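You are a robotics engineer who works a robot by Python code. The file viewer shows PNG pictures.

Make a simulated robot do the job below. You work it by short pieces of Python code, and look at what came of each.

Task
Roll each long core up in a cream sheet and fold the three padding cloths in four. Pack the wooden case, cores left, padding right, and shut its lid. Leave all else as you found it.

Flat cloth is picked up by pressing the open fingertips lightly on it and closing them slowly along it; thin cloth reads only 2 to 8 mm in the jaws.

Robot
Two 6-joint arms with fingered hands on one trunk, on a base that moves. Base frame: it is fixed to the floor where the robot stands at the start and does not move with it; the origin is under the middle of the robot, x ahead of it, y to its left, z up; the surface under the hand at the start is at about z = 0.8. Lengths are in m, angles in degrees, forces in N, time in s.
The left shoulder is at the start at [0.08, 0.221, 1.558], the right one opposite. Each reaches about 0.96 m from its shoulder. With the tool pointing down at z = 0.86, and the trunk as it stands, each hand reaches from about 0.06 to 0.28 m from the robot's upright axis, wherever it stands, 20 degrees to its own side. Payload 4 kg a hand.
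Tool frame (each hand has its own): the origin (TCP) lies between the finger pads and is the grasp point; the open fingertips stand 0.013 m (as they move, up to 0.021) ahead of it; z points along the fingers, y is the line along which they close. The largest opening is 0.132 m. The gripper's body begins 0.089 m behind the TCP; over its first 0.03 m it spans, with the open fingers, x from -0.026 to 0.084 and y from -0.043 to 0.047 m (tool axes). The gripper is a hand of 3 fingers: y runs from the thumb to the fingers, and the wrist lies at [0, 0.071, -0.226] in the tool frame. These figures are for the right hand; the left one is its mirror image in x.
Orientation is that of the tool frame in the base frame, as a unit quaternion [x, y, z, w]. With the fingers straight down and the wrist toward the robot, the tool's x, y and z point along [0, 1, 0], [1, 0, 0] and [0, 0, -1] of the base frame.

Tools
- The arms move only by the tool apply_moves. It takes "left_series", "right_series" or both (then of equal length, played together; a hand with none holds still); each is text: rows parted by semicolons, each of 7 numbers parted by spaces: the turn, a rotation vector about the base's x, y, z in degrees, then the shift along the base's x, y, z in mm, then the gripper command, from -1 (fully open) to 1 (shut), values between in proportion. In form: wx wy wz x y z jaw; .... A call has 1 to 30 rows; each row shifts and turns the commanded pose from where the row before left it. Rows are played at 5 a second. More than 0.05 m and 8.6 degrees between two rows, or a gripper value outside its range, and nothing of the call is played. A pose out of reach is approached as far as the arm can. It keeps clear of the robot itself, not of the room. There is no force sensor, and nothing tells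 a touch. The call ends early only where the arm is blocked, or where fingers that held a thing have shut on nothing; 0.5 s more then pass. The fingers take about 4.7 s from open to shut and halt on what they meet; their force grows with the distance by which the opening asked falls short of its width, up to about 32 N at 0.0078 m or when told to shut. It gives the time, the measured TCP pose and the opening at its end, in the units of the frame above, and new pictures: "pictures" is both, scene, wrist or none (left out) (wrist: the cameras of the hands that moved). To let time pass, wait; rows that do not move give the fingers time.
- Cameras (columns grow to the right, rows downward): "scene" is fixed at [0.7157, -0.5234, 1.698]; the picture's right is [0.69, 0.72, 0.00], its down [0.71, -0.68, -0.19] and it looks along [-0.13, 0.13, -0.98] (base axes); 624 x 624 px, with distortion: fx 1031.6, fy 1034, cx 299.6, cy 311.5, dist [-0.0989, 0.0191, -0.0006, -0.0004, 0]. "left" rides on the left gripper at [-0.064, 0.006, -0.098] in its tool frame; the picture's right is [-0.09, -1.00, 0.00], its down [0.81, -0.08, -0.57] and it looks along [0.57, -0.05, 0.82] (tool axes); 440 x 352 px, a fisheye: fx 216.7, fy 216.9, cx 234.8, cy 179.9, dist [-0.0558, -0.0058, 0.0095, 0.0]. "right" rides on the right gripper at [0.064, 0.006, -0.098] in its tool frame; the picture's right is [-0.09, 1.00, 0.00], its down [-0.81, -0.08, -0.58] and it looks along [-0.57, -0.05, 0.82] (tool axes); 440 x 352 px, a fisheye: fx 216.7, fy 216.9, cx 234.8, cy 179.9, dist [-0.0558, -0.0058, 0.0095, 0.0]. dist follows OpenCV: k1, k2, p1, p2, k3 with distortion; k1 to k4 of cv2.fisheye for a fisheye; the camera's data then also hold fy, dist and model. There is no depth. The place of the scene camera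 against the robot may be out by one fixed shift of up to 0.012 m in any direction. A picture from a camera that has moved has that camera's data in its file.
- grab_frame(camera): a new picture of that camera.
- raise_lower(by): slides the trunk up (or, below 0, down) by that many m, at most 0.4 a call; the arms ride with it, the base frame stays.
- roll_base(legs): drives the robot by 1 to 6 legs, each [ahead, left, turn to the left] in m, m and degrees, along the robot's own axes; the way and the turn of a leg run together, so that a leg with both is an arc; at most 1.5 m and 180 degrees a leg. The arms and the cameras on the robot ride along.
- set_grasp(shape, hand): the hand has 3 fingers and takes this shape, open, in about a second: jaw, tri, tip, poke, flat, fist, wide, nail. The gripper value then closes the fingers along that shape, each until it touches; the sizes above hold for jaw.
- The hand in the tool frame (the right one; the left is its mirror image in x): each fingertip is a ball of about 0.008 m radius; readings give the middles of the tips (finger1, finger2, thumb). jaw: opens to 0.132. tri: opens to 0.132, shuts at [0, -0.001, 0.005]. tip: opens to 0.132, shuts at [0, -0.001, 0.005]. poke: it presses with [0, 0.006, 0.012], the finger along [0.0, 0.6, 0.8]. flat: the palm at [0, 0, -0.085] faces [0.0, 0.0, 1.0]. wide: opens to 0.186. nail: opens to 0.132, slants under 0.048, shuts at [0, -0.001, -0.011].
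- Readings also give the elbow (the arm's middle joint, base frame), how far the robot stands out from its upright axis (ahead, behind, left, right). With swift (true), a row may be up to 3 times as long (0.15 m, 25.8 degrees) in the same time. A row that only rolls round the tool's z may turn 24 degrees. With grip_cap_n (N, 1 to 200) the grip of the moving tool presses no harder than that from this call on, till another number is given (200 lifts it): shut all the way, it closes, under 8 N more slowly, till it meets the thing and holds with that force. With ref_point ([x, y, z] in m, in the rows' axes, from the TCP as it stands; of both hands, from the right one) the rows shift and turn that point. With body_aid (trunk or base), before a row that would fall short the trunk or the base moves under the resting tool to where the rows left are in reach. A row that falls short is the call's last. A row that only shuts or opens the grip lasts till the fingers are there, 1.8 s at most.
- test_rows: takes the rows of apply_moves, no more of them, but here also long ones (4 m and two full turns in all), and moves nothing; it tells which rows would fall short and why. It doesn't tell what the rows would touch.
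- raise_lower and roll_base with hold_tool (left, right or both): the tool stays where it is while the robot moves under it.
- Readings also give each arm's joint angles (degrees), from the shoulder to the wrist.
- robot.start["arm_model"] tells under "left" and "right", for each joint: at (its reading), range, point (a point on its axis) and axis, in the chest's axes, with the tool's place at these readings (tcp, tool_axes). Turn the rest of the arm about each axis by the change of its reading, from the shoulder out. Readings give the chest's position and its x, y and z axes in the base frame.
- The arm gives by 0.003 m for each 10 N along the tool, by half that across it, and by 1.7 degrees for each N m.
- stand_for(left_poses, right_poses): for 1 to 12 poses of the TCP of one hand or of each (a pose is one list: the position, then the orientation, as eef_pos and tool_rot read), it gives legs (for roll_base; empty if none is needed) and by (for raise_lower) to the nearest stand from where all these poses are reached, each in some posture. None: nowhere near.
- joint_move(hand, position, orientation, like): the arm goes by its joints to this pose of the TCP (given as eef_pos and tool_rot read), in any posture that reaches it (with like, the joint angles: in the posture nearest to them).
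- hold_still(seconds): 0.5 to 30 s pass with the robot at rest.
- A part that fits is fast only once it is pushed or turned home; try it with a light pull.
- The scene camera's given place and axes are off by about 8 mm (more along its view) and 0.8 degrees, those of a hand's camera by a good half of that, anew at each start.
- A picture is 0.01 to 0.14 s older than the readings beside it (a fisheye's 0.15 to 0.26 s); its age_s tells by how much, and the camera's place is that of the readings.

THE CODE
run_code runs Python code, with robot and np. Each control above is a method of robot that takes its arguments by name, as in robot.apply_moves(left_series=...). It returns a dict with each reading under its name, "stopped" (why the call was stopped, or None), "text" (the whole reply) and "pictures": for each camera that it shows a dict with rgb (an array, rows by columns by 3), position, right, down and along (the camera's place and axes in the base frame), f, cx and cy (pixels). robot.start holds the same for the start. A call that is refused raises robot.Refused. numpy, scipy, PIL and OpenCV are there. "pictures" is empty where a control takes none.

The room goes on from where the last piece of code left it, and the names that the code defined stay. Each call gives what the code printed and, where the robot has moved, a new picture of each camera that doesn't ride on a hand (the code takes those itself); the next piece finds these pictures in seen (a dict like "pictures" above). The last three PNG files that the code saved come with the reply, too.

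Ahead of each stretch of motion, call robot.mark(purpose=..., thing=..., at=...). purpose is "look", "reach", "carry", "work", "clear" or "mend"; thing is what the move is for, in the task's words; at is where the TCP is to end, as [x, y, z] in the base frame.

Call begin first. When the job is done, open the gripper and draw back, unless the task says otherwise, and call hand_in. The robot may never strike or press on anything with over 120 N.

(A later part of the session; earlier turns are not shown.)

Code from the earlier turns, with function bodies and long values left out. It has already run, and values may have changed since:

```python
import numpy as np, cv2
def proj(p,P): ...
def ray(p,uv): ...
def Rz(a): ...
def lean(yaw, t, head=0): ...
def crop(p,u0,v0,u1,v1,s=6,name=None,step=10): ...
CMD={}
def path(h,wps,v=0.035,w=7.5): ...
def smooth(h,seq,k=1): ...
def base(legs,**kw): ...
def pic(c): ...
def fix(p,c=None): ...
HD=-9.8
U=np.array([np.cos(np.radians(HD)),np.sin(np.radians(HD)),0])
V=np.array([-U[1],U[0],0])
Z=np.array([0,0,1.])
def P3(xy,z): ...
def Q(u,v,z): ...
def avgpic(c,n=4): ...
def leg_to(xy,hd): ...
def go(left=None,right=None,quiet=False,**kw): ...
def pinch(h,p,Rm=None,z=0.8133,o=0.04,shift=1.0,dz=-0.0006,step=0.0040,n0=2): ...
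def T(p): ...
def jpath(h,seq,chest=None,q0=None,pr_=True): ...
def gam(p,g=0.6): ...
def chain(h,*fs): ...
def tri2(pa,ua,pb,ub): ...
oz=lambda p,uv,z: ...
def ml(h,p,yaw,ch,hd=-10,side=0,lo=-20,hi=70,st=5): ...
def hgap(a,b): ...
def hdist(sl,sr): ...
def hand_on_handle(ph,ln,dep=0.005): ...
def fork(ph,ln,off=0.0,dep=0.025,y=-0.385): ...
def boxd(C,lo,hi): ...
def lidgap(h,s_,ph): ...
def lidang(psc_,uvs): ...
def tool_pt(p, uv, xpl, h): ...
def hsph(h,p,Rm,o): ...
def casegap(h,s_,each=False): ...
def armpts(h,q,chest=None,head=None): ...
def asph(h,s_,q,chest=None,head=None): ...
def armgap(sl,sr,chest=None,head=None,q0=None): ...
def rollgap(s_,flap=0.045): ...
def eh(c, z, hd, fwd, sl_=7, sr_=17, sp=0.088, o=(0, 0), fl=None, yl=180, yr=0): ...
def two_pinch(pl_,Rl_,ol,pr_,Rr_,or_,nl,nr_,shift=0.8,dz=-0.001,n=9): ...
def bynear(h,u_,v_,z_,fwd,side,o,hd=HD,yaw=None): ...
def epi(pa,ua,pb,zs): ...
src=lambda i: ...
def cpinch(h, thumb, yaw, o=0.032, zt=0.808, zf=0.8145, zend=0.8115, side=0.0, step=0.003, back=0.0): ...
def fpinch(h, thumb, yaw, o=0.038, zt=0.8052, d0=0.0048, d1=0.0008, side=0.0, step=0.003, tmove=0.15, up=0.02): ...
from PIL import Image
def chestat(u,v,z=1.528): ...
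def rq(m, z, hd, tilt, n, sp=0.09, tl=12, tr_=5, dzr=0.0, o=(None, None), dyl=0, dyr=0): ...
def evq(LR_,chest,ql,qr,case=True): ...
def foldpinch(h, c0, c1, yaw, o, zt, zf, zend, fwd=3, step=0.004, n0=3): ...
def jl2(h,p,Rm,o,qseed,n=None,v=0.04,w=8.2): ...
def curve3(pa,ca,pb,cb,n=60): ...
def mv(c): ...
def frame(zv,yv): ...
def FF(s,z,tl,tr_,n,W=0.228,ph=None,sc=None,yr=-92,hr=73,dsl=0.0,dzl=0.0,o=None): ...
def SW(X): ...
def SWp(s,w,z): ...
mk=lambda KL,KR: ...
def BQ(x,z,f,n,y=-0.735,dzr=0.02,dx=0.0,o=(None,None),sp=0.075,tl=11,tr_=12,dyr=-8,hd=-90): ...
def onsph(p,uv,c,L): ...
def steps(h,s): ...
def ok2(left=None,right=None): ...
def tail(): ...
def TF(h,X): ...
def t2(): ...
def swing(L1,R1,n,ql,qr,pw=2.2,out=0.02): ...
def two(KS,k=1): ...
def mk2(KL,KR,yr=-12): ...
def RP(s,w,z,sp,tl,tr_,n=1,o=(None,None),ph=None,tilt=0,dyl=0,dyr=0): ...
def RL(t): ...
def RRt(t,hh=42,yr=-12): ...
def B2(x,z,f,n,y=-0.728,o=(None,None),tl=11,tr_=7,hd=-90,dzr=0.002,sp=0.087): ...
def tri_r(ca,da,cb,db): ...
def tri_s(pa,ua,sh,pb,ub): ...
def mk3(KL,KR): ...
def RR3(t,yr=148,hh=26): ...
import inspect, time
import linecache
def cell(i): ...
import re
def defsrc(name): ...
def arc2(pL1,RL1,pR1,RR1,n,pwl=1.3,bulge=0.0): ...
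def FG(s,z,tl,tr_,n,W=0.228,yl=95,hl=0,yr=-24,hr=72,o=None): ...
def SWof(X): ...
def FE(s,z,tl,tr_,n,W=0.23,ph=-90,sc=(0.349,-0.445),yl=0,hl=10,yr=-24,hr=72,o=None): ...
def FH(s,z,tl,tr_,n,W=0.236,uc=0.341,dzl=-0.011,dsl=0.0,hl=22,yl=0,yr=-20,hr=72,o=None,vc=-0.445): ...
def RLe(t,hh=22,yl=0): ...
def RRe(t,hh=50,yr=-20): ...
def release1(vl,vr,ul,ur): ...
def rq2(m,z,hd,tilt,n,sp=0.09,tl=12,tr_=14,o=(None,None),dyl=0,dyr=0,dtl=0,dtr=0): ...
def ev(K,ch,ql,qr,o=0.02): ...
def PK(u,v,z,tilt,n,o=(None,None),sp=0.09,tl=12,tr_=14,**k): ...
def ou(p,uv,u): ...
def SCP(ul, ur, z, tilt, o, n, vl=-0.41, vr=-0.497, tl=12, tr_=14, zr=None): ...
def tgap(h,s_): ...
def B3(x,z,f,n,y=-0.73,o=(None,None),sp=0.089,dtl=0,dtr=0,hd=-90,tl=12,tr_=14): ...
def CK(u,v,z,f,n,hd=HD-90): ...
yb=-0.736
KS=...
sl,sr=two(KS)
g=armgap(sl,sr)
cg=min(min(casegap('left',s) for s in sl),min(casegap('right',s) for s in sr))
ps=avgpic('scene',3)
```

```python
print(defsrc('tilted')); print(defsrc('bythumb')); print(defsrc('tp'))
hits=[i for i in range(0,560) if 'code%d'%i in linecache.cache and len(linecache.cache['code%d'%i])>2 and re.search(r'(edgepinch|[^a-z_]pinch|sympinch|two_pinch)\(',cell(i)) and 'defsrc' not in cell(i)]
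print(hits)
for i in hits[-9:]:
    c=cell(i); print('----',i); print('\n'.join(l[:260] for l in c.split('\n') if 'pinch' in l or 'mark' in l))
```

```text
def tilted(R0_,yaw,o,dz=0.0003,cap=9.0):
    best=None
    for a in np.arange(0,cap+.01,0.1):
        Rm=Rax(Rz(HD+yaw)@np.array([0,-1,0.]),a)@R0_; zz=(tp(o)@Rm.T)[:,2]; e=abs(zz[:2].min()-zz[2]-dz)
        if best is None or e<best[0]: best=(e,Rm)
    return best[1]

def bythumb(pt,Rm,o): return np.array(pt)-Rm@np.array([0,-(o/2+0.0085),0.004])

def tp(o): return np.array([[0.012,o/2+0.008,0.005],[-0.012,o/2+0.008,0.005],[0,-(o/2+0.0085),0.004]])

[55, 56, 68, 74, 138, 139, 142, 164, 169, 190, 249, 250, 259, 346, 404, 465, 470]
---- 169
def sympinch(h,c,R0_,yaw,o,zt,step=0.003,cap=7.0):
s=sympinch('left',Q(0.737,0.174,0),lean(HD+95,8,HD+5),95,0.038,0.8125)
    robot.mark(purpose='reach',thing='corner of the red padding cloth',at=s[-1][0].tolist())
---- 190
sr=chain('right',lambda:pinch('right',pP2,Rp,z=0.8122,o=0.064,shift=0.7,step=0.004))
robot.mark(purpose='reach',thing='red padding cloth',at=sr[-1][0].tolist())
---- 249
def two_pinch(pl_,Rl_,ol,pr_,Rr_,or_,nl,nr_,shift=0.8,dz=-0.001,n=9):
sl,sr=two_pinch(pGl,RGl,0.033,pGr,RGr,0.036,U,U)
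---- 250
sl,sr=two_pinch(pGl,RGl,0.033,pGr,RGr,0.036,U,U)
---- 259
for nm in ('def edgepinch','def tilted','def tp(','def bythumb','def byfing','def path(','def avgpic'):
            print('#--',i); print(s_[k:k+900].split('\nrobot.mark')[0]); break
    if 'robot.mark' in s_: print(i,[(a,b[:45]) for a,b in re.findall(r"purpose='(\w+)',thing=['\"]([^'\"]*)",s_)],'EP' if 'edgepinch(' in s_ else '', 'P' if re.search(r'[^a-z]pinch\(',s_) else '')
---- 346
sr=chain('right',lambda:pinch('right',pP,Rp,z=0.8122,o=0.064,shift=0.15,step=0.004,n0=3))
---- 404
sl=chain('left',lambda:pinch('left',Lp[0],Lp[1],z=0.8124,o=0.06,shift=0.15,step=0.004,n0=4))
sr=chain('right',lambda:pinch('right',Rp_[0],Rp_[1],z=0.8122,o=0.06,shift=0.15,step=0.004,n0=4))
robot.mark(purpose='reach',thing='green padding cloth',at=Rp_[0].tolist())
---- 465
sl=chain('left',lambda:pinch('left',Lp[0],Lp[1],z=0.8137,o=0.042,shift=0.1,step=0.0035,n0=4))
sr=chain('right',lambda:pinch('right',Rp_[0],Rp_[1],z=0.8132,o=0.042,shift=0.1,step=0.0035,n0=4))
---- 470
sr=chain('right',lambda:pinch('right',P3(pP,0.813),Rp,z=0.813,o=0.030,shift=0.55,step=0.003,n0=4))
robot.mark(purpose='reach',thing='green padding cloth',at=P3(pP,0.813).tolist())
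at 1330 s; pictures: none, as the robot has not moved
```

```python
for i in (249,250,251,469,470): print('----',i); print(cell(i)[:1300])
K=oz(ps,(292.5,27),0.805); print(T(K).round(3),T(oz(ps,(267,0),0.805)).round(3),T(oz(ps,(245,66),0.805)).round(3))
```

```text
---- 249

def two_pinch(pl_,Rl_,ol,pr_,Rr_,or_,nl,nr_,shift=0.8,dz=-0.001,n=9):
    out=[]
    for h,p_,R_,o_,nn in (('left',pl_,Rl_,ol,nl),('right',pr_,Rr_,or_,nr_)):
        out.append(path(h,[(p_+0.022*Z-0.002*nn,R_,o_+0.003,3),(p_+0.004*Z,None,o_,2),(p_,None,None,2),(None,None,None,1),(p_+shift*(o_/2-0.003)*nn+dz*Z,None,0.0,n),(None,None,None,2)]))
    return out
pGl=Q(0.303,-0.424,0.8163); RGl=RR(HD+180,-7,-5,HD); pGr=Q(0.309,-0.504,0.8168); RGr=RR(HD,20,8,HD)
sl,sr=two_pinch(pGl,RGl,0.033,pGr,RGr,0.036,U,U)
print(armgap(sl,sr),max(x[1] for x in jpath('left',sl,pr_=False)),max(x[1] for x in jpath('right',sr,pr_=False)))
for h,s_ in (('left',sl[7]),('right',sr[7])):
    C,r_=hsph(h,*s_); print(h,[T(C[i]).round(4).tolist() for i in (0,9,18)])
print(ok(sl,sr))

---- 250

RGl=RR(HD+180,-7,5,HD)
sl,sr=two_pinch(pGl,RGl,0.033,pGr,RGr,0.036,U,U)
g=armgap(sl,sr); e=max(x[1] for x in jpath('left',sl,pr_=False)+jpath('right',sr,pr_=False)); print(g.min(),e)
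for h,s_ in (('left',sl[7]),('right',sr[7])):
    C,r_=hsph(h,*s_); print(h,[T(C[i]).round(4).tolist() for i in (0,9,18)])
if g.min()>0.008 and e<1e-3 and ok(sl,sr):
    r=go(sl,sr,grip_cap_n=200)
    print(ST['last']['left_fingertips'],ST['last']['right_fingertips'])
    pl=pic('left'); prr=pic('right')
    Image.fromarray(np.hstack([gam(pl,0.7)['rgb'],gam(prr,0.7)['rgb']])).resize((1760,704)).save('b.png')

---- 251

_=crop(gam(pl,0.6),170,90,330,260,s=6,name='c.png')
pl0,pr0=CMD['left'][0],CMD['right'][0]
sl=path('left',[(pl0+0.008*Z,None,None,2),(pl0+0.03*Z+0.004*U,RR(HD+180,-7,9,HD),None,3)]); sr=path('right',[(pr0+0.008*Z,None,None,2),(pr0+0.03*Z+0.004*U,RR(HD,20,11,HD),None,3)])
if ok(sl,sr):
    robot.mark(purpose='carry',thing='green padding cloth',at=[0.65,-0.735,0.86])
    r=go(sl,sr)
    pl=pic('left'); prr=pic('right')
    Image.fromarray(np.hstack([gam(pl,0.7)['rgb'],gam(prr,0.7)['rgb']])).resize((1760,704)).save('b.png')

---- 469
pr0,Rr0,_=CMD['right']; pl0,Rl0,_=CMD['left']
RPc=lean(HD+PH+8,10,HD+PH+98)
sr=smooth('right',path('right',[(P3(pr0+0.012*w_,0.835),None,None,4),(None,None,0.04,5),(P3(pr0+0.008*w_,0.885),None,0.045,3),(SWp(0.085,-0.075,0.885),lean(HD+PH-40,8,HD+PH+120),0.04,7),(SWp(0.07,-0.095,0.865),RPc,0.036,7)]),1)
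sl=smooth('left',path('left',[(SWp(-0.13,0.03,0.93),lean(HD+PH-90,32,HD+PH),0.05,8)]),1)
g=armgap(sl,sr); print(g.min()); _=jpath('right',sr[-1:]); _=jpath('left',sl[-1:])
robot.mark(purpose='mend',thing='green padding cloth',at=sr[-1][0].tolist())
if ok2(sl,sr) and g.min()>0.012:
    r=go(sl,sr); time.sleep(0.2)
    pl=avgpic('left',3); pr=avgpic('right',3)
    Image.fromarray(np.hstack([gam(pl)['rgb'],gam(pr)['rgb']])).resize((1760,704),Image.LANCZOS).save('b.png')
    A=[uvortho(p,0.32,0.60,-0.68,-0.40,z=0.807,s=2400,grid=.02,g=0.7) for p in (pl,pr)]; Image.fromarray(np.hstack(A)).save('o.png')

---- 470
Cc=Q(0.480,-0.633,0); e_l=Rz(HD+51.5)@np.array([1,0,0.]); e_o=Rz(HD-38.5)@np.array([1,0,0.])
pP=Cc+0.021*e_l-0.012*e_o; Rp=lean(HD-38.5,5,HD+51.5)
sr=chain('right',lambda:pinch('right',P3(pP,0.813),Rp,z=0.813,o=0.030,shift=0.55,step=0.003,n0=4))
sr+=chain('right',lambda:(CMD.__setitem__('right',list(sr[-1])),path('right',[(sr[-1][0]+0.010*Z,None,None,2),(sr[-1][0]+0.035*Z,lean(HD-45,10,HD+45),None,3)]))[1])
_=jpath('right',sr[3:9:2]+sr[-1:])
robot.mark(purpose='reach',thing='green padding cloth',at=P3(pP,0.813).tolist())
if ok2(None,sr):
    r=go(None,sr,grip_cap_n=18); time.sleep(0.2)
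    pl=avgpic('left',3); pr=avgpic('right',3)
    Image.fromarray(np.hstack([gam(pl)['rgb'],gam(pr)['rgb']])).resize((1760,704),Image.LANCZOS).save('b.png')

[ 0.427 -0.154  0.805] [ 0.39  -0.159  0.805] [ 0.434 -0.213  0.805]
at 1330 s; pictures: none, as the robot has not moved
```

```python
K=Q(0.422,-0.153,0); e2=Rz(HD+188)@np.array([1,0,0.]); e1=Rz(HD-83)@np.array([1,0,0.])
pP=K+0.012*e2+0.020*e1; RPb=lean(HD+7,3,HD+7)
print(T(CMD['left'][0]),T(CMD['right'][0]))
sl=smooth('left',path('left',[(Q(0.46,-0.33,0.95),lean(HD-125,24,HD-20),0.035,7),(Q(0.44,-0.24,0.93),lean(HD-60,16,HD-10),0.035,9),(P3(pP,0.875),lean(HD+7,8,HD+7),0.032,9)]),1)
sr=smooth('right',path('right',[(Q(0.45,-0.50,0.99),lean(HD-20,50,HD+25),0.035,9),(Q(0.415,-0.46,1.02),lean(HD-50,78,HD+40),0.03,12)]),1)
g=armgap(sl,sr); print(g.min(),min(casegap('left',s) for s in sl)); _=jpath('left',sl[::5]+sl[-1:]); _=jpath('right',sr[::5])
robot.mark(purpose='reach',thing='blue padding cloth corner',at=P3(pP,0.813).tolist())
if ok2(sl,sr) and g.min()>0.011:
    r=go(sl,sr); time.sleep(0.3)
    pl=avgpic('left',3); pr=avgpic('right',3)
    Image.fromarray(np.hstack([gam(pl,.8)['rgb'],gam(pr,.8)['rgb']])).resize((1760,704),Image.LANCZOS).save('b.png')
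```

```text
[ 0.47652488 -0.42225249  0.9457    ] [ 0.49276109 -0.52153771  0.9458    ]
0.048 0.05760412540753046
[ 0.474 -0.409  0.946] [-54, 11, 0, 75, -68, -58, -82] 0.000
[ 0.462 -0.343  0.949] [-50, 10, 0, 83, -53, -81, -70] 0.000
[ 0.451 -0.29   0.941] [-44, 11, 0, 83, -41, -102, -51] 0.000
[ 0.44  -0.241  0.929] [-35, 12, 0, 83, -24, -115, -27] 0.009
[ 0.425 -0.204  0.899] [-27, 11, 0, 79, -2, -115, 5] 0.034
[ 0.413 -0.175  0.875] [-19, 9, 0, 78, 15, -115, 29] 0.003
[ 0.488 -0.519  0.951] [17, 6, 0, 92, 9, -112, -29] 0.000
[ 0.464 -0.507  0.975] [21, -2, 0, 102, 24, -110, -16] 0.000
[ 0.444 -0.493  0.995] [27, -8, 0, 105, 41, -109, -8] 0.000
[ 0.43  -0.477  1.008] [33, -8, 0, 99, 59, -112, -7] 0.000
[ 0.415 -0.46   1.02 ] [37, -9, 0, 91, 76, -115, -6] 0.000
25 rows: left hand would fall short: row 16, 17, 18, 19, 20, 21, 22, 23, 24 (row 16: joint 5 at its end (1 is at the shoulder); short by 0.005 m and 4.0 degrees; the last pose is in reach with the trunk moved by 0.05 m; with body_aid the robot looks for a place from which the rows are in reach)
left fingertips at the last pose, as now bent (base frame): [[0.401, -0.256, 0.873], [0.402, -0.232, 0.873], [0.35, -0.241, 0.867]]
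right fingertips at the last pose, as now bent (base frame): [[0.35, -0.541, 1.03], [0.345, -0.543, 1.007], [0.32, -0.498, 1.019]]
at 1330 s; pictures: scene
```

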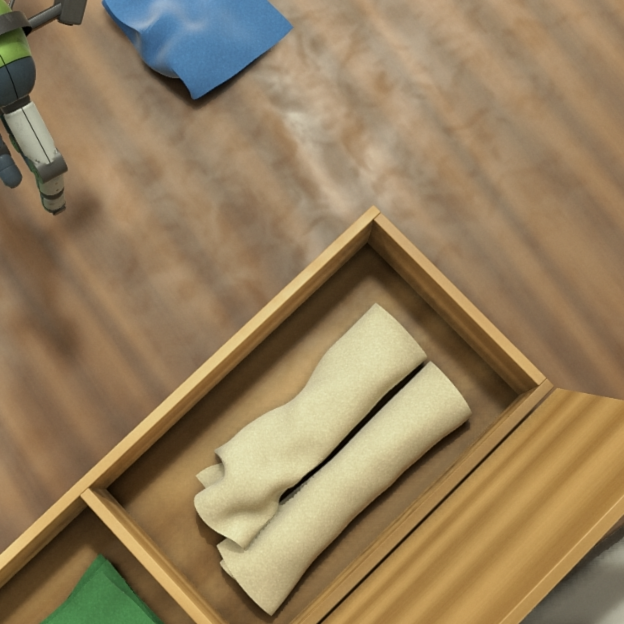

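```python
sl=smooth('left',path('left',[(Q(0.46,-0.33,0.945),lean(HD-125,26,HD-20),0.035,7),(Q(0.44,-0.24,0.92),lean(HD-60,22,HD-14),0.035,9),(P3(pP,0.87),lean(HD+7,11,HD+0),0.032,9)]),1)
sr=smooth('right',path('right',[(Q(0.455,-0.50,0.99),lean(HD-20,50,HD+25),0.035,9),(Q(0.425,-0.46,1.02),lean(HD-50,78,HD+39),0.03,12)]),1)
g=armgap(sl,sr); print(g.min())
if ok2(sl,sr) and g.min()>0.011:
    r=go(sl,sr); time.sleep(0.3)
    pl=avgpic('left',3); pr=avgpic('right',3)
    Image.fromarray(np.hstack([gam(pl,.8)['rgb'],gam(pr,.8)['rgb']])).resize((1760,704),Image.LANCZOS).save('b.png')
```

```text
0.048
25 rows: every row is in reach
left fingertips at the last pose, as now bent (base frame): [[0.401, -0.256, 0.869], [0.402, -0.232, 0.869], [0.35, -0.241, 0.86]]
right fingertips at the last pose, as now bent (base frame): [[0.359, -0.543, 1.031], [0.355, -0.546, 1.007], [0.331, -0.5, 1.018]]
t 1336.2 stopped None base [-0.0819, -0.2379, -9.5] chest z 1.5285
left [ 0.3766 -0.2423  0.8694] err mm [-0.2 -0.1 -0.6] ang 0.3 open 0.0331 q [-19, 6, 0, 81, 14, -113, 28]
right [ 0.3407 -0.525   1.0194] err mm [ 0.2  0.6 -0.6] ang 0.4 open 0.0299 q [36, -9, 0, 92, 76, -113, -6]
at 1336 s; pictures: scene, b.png
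```

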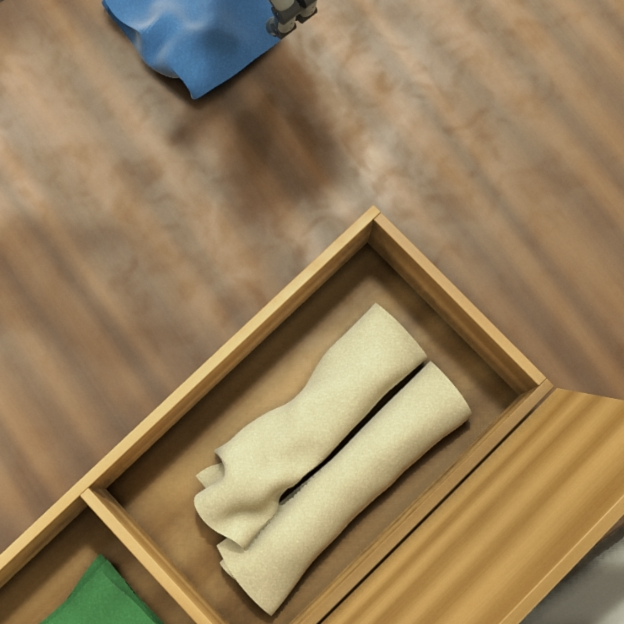

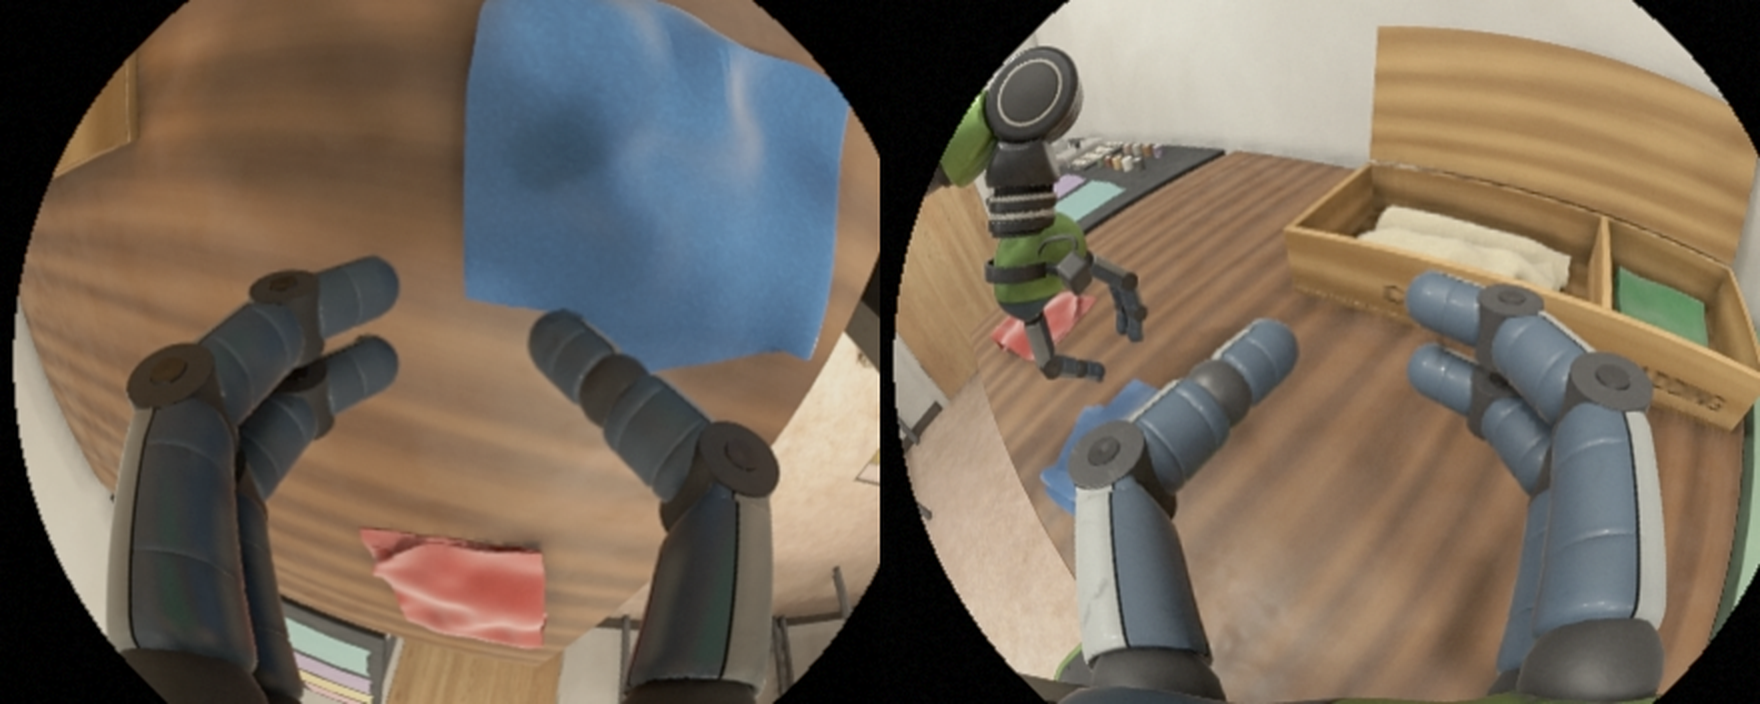

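```python
K=oz(pl,(233,149),0.804); A=oz(pl,(232,80),0.806); B=oz(pl,(272,155),0.804); print(T(K).round(3),T(A).round(3),T(B).round(3))
K[2]=0; pP=K+0.013*e2+0.020*e1; RPb=lean(HD+6,3,HD+6)
sl=chain('left',lambda:pinch('left',P3(pP,0.813),RPb,z=0.8135,o=0.030,shift=0.55,step=0.003,n0=4))
sl+=chain('left',lambda:(CMD.__setitem__('left',list(sl[-1])),path('left',[(sl[-1][0]+0.010*Z,None,None,2),(sl[-1][0]+0.04*Z-0.004*U-0.004*V,lean(HD+6,11,HD),None,3)]))[1])
C,r_=hsph('left',*sl[6]); print([T(C[i]).round(4).tolist() for i in (0,9,18)]); _=jpath('left',sl[3:9:2]+sl[-1:])
if ok2(sl,None):
    r=go(sl,None,grip_cap_n=18); time.sleep(0.2)
    pl=avgpic('left',3); pr=avgpic('right',3)
    Image.fromarray(np.hstack([gam(pl)['rgb'],gam(pr)['rgb']])).resize((1760,704),Image.LANCZOS).save('b.png')
```

```text
[ 0.422 -0.156  0.804] [ 0.434 -0.213  0.806] [ 0.389 -0.16   0.804]
[[0.4332, -0.1628, 0.8097], [0.4357, -0.1867, 0.8097], [0.388, -0.1797, 0.8073]]
[ 0.411 -0.177  0.818] [-19, 16, 0, 58, 15, -108, 25] 0.000
[ 0.411 -0.177  0.814] [-19, 16, 0, 57, 15, -107, 24] 0.000
[ 0.412 -0.177  0.813] [-19, 16, 0, 57, 15, -107, 24] 0.000
[ 0.415 -0.18   0.853] [-20, 8, 0, 75, 14, -109, 27] 0.000
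24 rows: every row is in reach
left fingertips at the last pose, as now bent (base frame): [[0.403, -0.263, 0.852], [0.404, -0.239, 0.851], [0.354, -0.248, 0.843]]
t 1342.4 stopped None base [-0.0819, -0.2379, -9.5] chest z 1.5285
left [ 0.3778 -0.2496  0.852 ] err mm [-0.4 -1.2 -0.9] ang 0.4 open 0.0008 q [-20, 8, 0, 76, 14, -110, 27]
right [ 0.3407 -0.5251  1.0193] err mm [ 0.2  0.5 -0.7] ang 0.4 open 0.0299 q [36, -9, 0, 92, 76, -113, -6]
at 1342 s; pictures: scene, b.png
```

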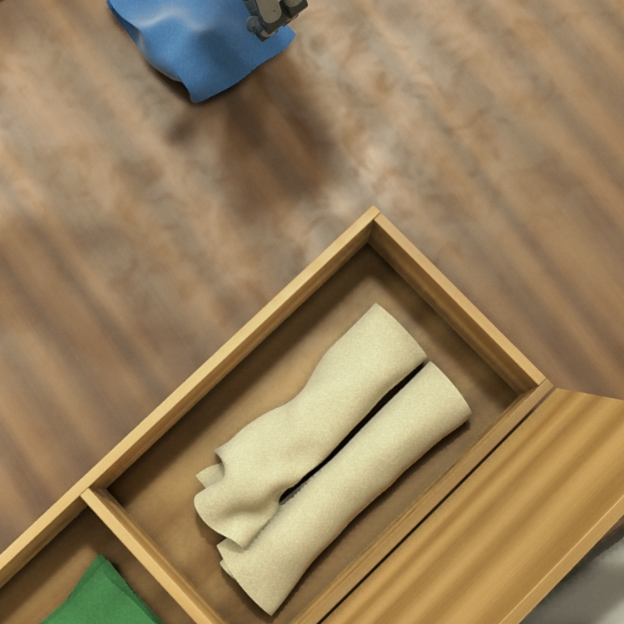

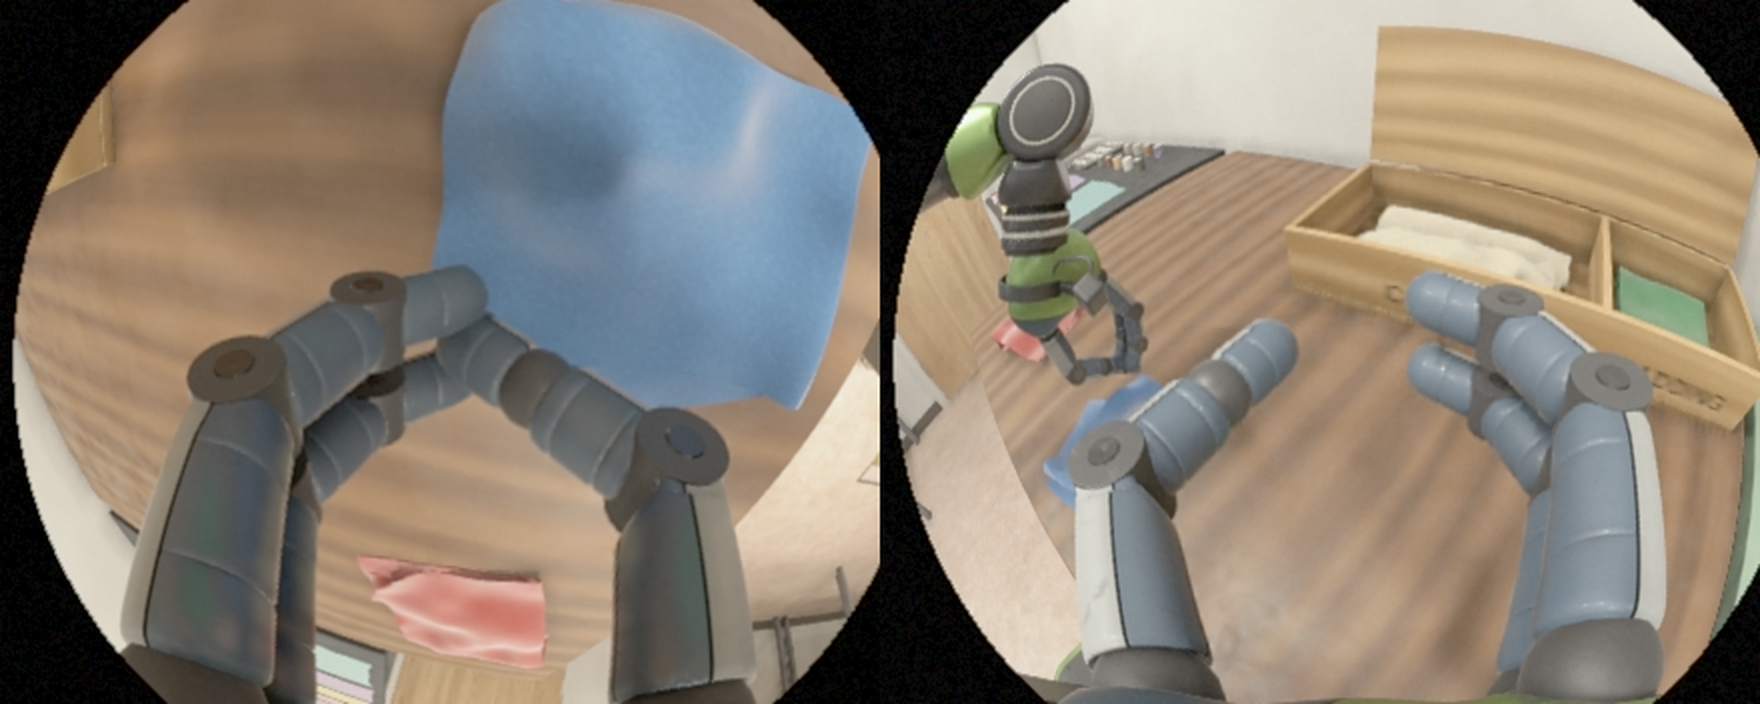

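```python
ps=avgpic('scene',2); K2=oz(ps,(296,34),0.805)-oz(ps,(292.5,27),0.805)+K; K2[2]=0; print(T(K2).round(3),T(oz(pl,(220,115),0.805)).round(3),T(oz(pl,(300,200),0.804)).round(3))
pP=K2+0.014*e2+0.021*e1; RPb=lean(HD+6,2,HD-84)
s0=path('left',[(P3(pP,0.835),RPb,0.032,6)])
sl=s0+chain('left',lambda:(CMD.__setitem__('left',list(s0[-1])),pinch('left',P3(pP,0.813),RPb,z=0.8124,o=0.032,shift=0.55,step=0.003,n0=2))[1])
sl+=chain('left',lambda:(CMD.__setitem__('left',list(sl[-1])),path('left',[(sl[-1][0]+0.010*Z,None,None,2),(sl[-1][0]+0.04*Z-0.004*U-0.004*V,lean(HD+6,11,HD),None,3)]))[1])
C,r_=hsph('left',*sl[10]); print([T(C[i]).round(4).tolist() for i in (0,9,18)]); _=jpath('left',sl[5:11:2]+sl[-1:])
robot.mark(purpose='mend',thing='blue padding cloth corner',at=P3(pP,0.813).tolist())
if ok2(sl,None):
    r=go(sl,None); time.sleep(0.2)
    pl=avgpic('left',3); pr=avgpic('right',3)
    Image.fromarray(np.hstack([gam(pl)['rgb'],gam(pr)['rgb']])).resize((1760,704),Image.LANCZOS).save('b.png')
```

```text
[ 0.429 -0.157  0.   ] [ 0.437 -0.196  0.805] [ 0.358 -0.143  0.804]
[[0.4408, -0.1653, 0.807], [0.4433, -0.1892, 0.8078], [0.3936, -0.1823, 0.8074]]
[ 0.418 -0.18   0.835] [-17, 17, 0, 58, 17, -112, 23] 0.000
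[ 0.418 -0.18   0.816] [-17, 19, 0, 52, 17, -108, 22] 0.000
[ 0.418 -0.18   0.812] [-17, 19, 0, 51, 17, -107, 22] 0.000
[ 0.422 -0.183  0.852] [-20, 10, 0, 73, 14, -109, 27] 0.000
28 rows: every row is in reach
left fingertips at the last pose, as now bent (base frame): [[0.388, -0.266, 0.848], [0.39, -0.242, 0.848], [0.383, -0.253, 0.85]]
t 1349.8 stopped None base [-0.0819, -0.2379, -9.5] chest z 1.5285
left [ 0.3855 -0.2536  0.85  ] err mm [ 0.4 -1.7 -1.8] ang 0.1 open 0.0073 q [-20, 9, 0, 74, 14, -109, 27]
right [ 0.3407 -0.5251  1.0193] err mm [ 0.2  0.5 -0.7] ang 0.4 open 0.0299 q [36, -9, 0, 92, 76, -113, -6]
at 1353 s; pictures: scene, b.png
```

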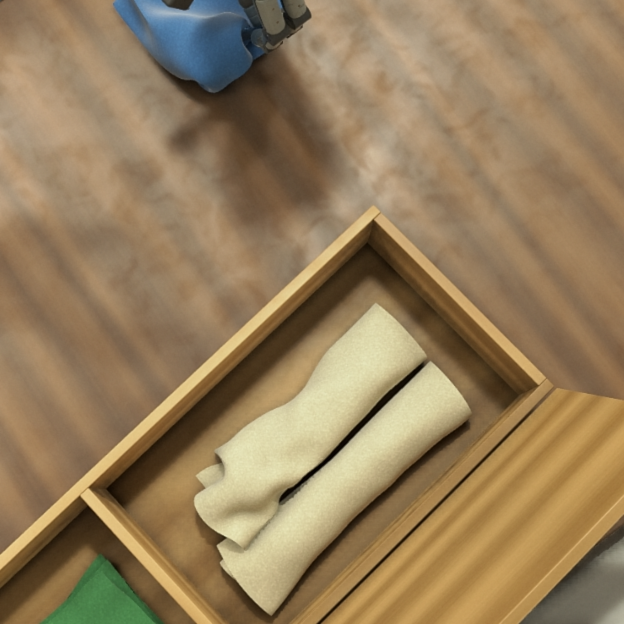

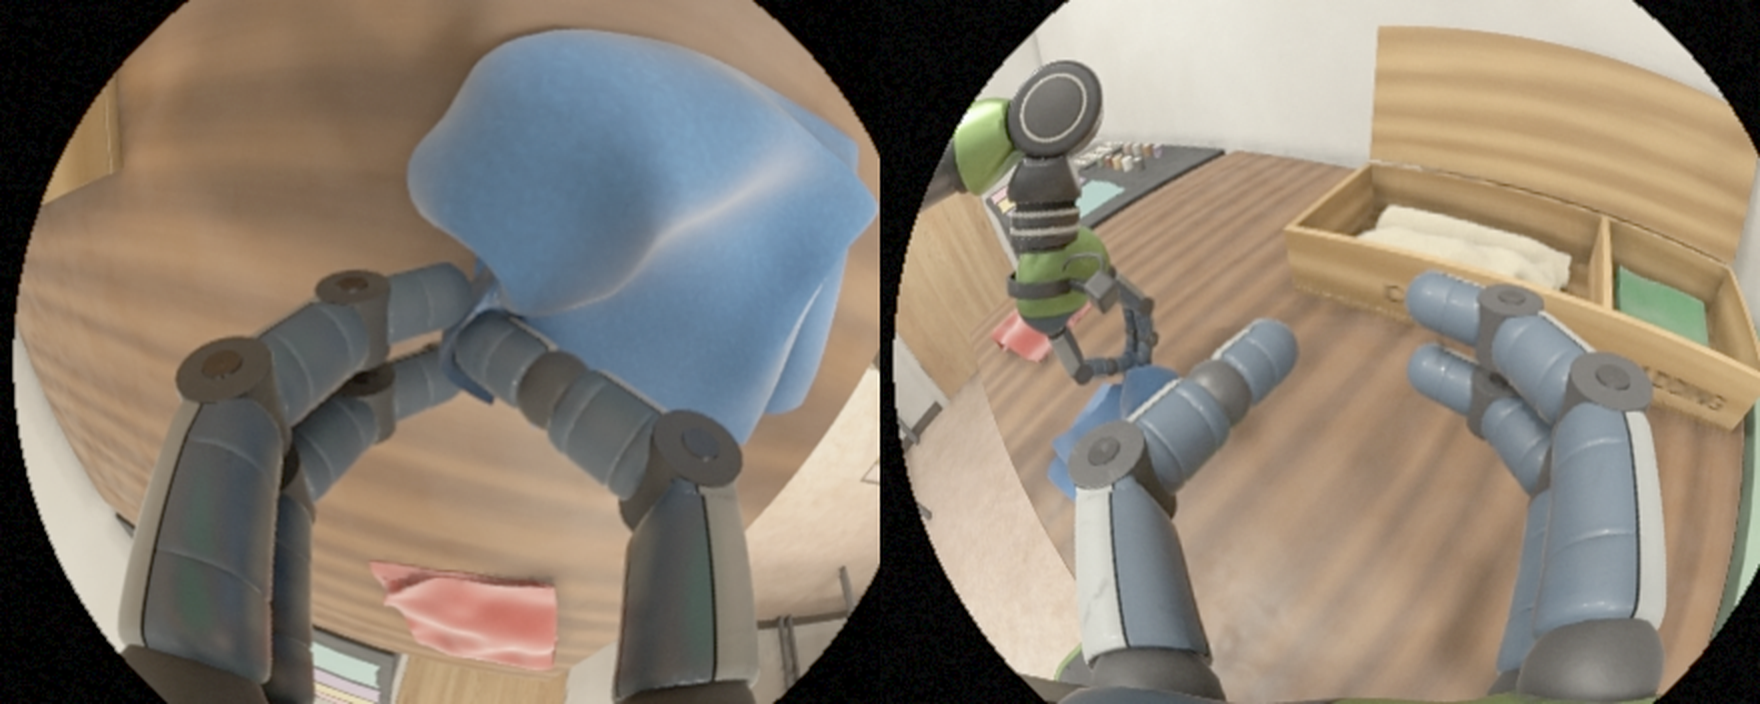

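```python
crop(gam(pl,.6),200,110,290,215,9,'a.png')
pH=Q(0.50,-0.20,1.225); RH=lean(HD+55,60,HD+5)
sl=smooth('left',path('left',[(Q(0.41,-0.19,0.95),lean(HD+14,24,HD-6),None,4),(Q(0.42,-0.20,1.07),lean(HD+28,40,HD-3),None,5),(Q(0.46,-0.20,1.18),lean(HD+44,54,HD+2),None,5),(pH,RH,None,5)]),1)
_=jpath('left',sl[3::5]); g=armgap(sl,None); print(g.min())
robot.mark(purpose='work',thing='blue padding cloth',at=pH.tolist())
if ok2(sl,None) and g.min()>0.011:
    r=go(sl,None); robot.hold_still(seconds=2.5)
    pl=avgpic('left',2); pr=avgpic('right',3); ps=pic('scene')
    Image.fromarray(np.hstack([gam(pl)['rgb'],gam(pr)['rgb']])).resize((1760,704),Image.LANCZOS).save('b.png')
```

```text
[ 0.411 -0.19   0.95 ] [-22, -2, 0, 103, 17, -111, 37] 0.000
[ 0.422 -0.2    1.07 ] [-25, -6, 0, 125, 17, -107, 52] 0.000
[ 0.46  -0.2    1.177] [-26, -3, 0, 135, 13, -101, 63] 0.000
[ 0.5   -0.2    1.225] [-25, 2, 0, 134, 11, -95, 69] 0.000
0.161
19 rows: every row is in reach
left fingertips at the last pose, as now bent (base frame): [[0.468, -0.287, 1.234], [0.46, -0.272, 1.217], [0.457, -0.289, 1.219]]
t 1358.3 stopped None base [-0.0819, -0.2379, -9.5] chest z 1.5285
left [ 0.4593 -0.2847  1.2231] err mm [ 0.6 -2.5 -1.9] ang 0.4 open 0.0064 q [-26, 2, 0, 135, 11, -95, 70]
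right [ 0.3408 -0.5251  1.0192] err mm [ 0.3  0.5 -0.8] ang 0.4 open 0.0299 q [36, -9, 0, 92, 76, -113, -6]
at 1364 s; pictures: scene, a.png, b.png
```

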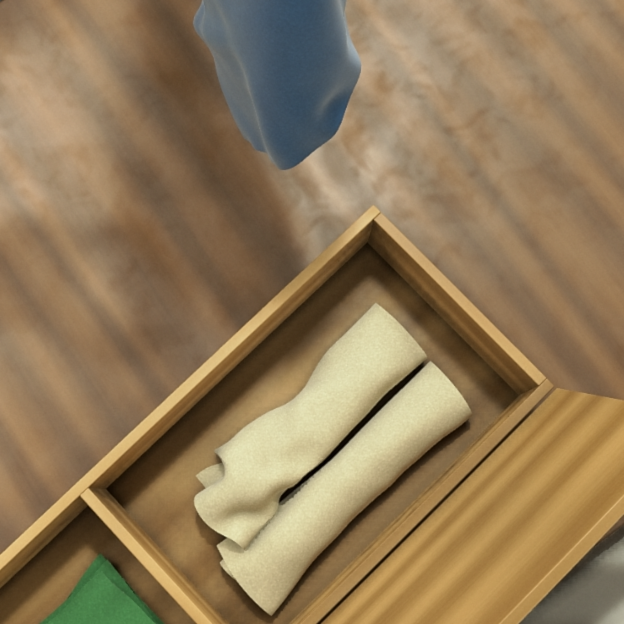

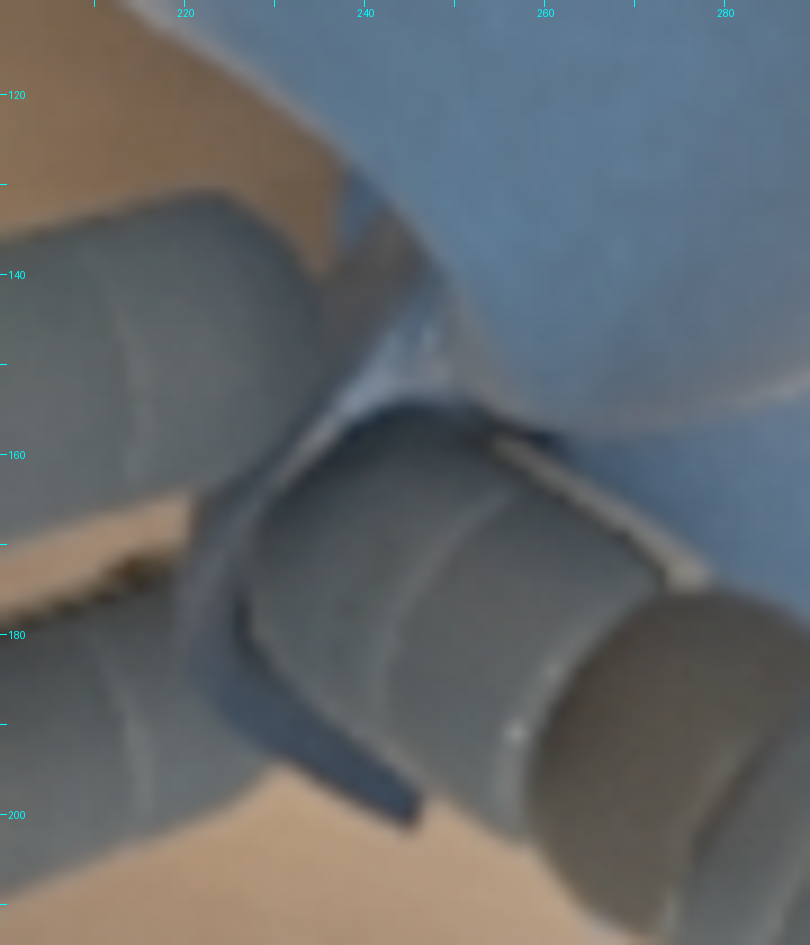

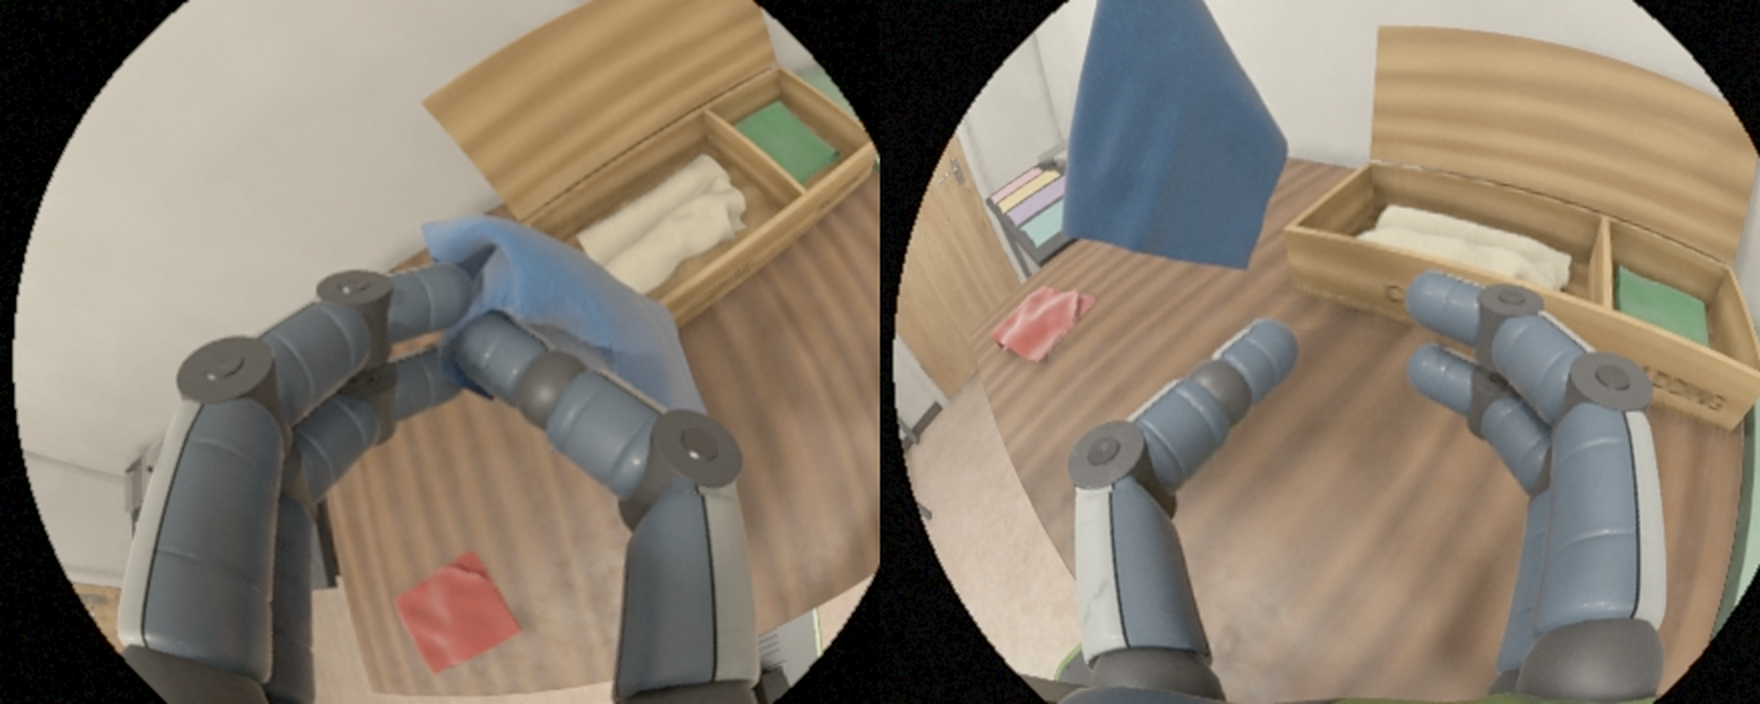

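```python
ps=avgpic('scene',3); pr=avgpic('right',3); pl=avgpic('left',3)
crop(gam(ps,.5),180,0,380,180,5,'c.png',step=20); crop(gam(pr,.5),80,0,220,145,6,'a.png'); crop(gam(pl,.6),195,95,365,225,6,'b.png')
g=CMD['left'][0]
for ur in [(203,75),(184,134),(92,117)]:
    c=np.asarray(fix(pr)['position']); d=ray(pr,ur)[0]; print(ur)
    for t in (0.28,0.32,0.36,0.40,0.44): Y=c+t*d; print('  ',T(Y).round(3),round(float(np.linalg.norm(Y-g)),3),proj(ps,Y).round(0),proj(pl,Y).round(0))
```

```text
(203, 75)
   [ 0.544 -0.315  1.015] 0.244 [193. 139.] [365. 162.]
   [ 0.57  -0.287  1.002] 0.249 [248. 152.] [342. 158.]
   [ 0.595 -0.259  0.99 ] 0.261 [301. 165.] [321. 155.]
   [ 0.621 -0.231  0.977] 0.277 [353. 177.] [302. 152.]
   [ 0.646 -0.202  0.965] 0.298 [403. 190.] [286. 150.]
(184, 134)
   [ 0.495 -0.315  0.951] 0.297 [167. 118.] [373. 202.]
   [ 0.514 -0.287  0.93 ] 0.308 [213. 127.] [355. 201.]
   [ 0.532 -0.259  0.908] 0.324 [257. 136.] [338. 200.]
   [ 0.551 -0.23   0.887] 0.343 [299. 145.] [323. 200.]
   [ 0.569 -0.202  0.865] 0.366 [339. 153.] [310. 199.]
(92, 117)
   [ 0.41  -0.25   1.015] 0.234 [169. -53.] [356. 268.]
   [ 0.416 -0.213  1.003] 0.238 [218. -63.] [330. 272.]
   [ 0.423 -0.175  0.991] 0.248 [265. -73.] [306. 275.]
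   [ 0.429 -0.138  0.978] 0.264 [311. -83.] [285. 277.]
   [ 0.435 -0.1    0.966] 0.285 [354. -92.] [266. 278.]
at 1372 s; pictures: c.png, a.png, b.png
```

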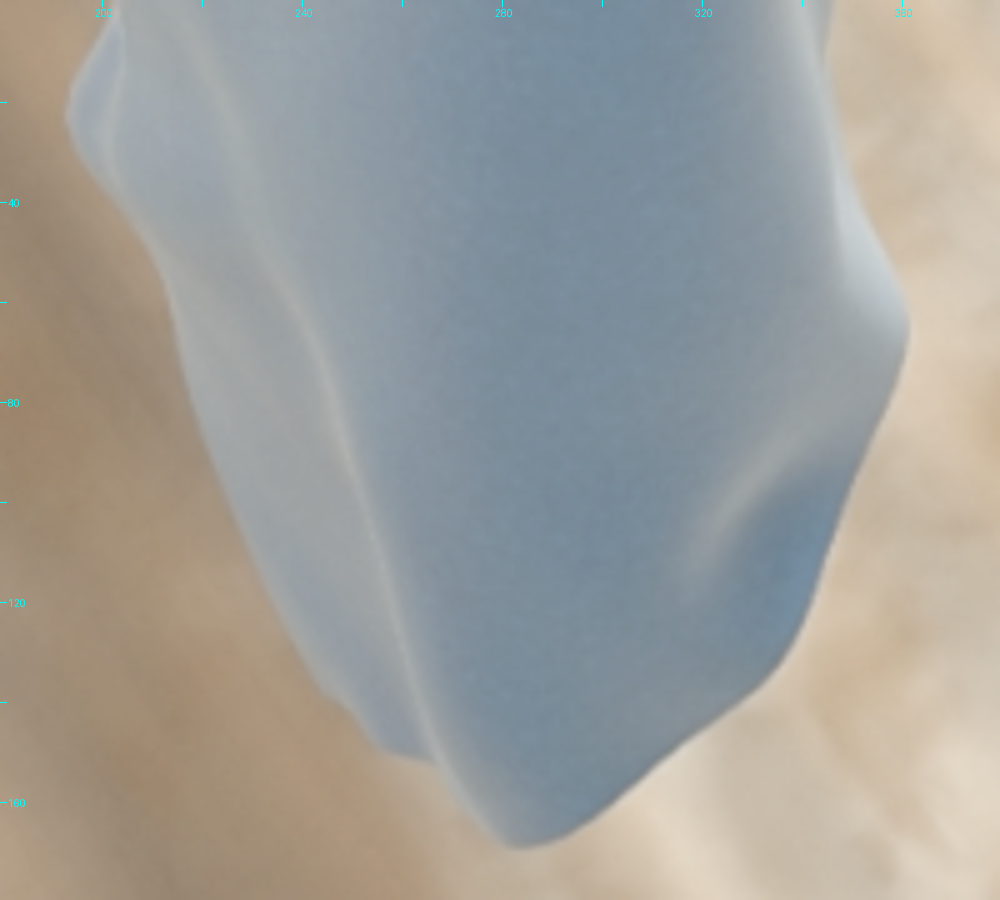

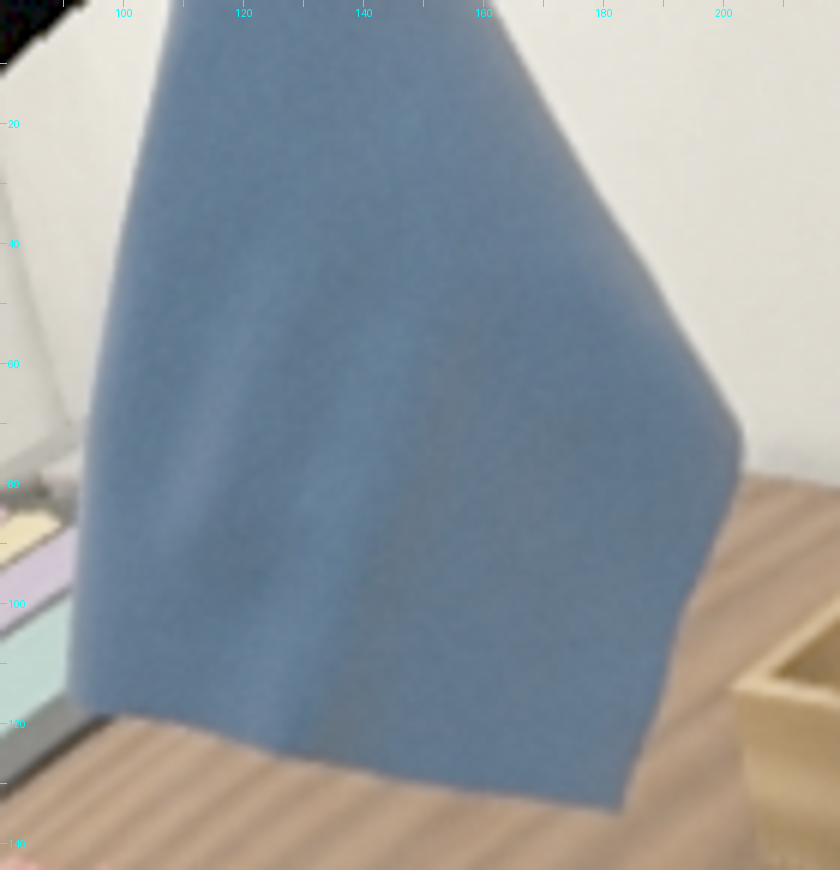

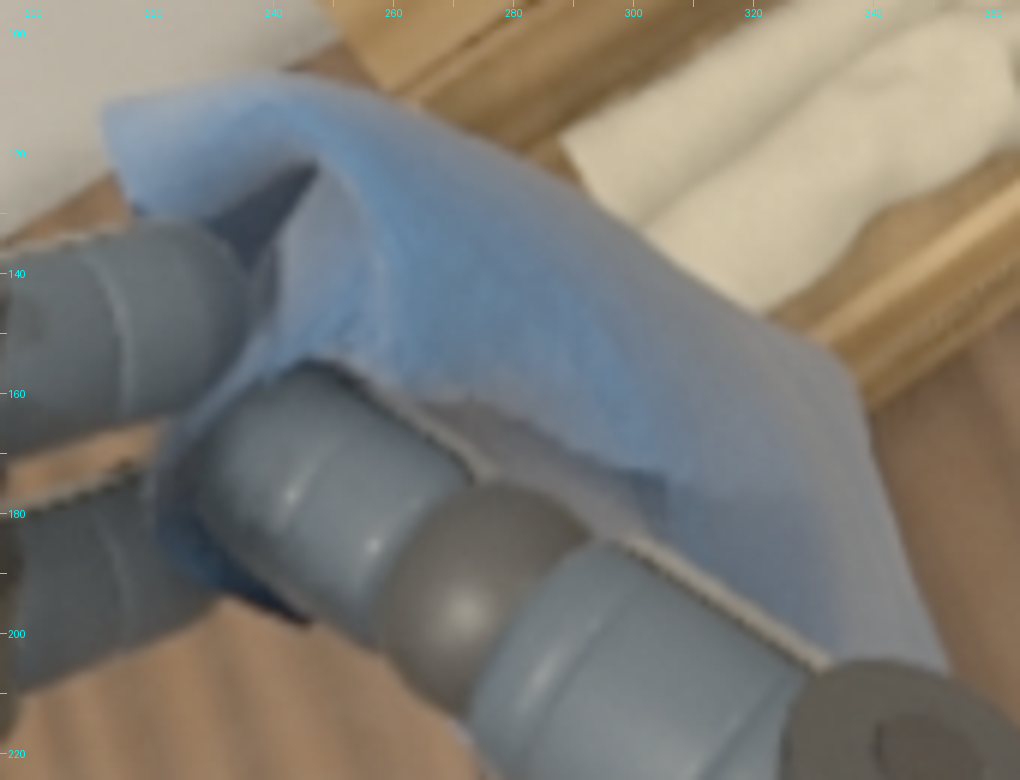

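```python
X,e=tri2(ps,(250,148),pr,(184,134)); print(T(X).round(3),e)
for u,z,yw,t,hh in [(0.46,1.35,110,60,60),(0.46,1.35,108,52,45),(0.46,1.35,108,45,30)]:
    s=path('left',[(Q(u,-0.20,z),lean(HD+yw,t,HD+hh),None,12)]); _=jpath('left',s[-1:])
pH=Q(0.46,-0.20,1.35); RH=lean(HD+108,56,HD+52)
sl=path('left',[(pH,RH,None,12)])
pRv=Q(0.45,-0.30,1.015); RRv=lean(HD+40-90,118,HD+40)
sr=smooth('right',path('right',[(Q(0.43,-0.39,1.02),lean(HD-50,95,HD+40),0.03,6),(pRv,RRv,0.028,6)]),1)
_=jpath('right',sr[-1:]); g=armgap(sl,sr); print(g.min(),min(tgap('right',s) for s in sr))
robot.mark(purpose='reach',thing='blue padding cloth corner',at=pRv.tolist())
if ok2(sl,sr) and g.min()>0.011:
    r=go(sl,sr); robot.hold_still(seconds=2.0)
    pr=avgpic('right',4); ps=avgpic('scene',2)
    crop(gam(pr,.5),130,0,330,200,4,'a.png',step=20)
```

```text
[ 0.533 -0.266  0.91 ] 0.009039042417584678
[ 0.46 -0.2   1.35] [-46, 29, 0, 122, -41, -115, 109] 0.025
[ 0.46 -0.2   1.35] [-42, 26, 0, 133, -26, -115, 113] 0.007
[ 0.46 -0.2   1.35] [-36, 24, 0, 140, -9, -114, 120] 0.000
[ 0.45  -0.3    1.015] [3, 4, 0, 45, 109, -100, -58] 0.000
0.174 0.04989942681038844
12 rows: left hand would fall short: row 12 (row 12: joint 5 at its end (1 is at the shoulder); short by 0.012 m and 4.0 degrees; the last pose is in reach with the trunk moved by 0.05 m; with body_aid the robot looks for a place from which the rows are in reach)
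left fingertips at the last pose, as now bent (base frame): [[0.427, -0.271, 1.358], [0.41, -0.269, 1.341], [0.422, -0.281, 1.345]]
right fingertips at the last pose, as now bent (base frame): [[0.403, -0.393, 1.028], [0.413, -0.387, 1.007], [0.383, -0.349, 1.017]]
at 1373 s; pictures: scene
```

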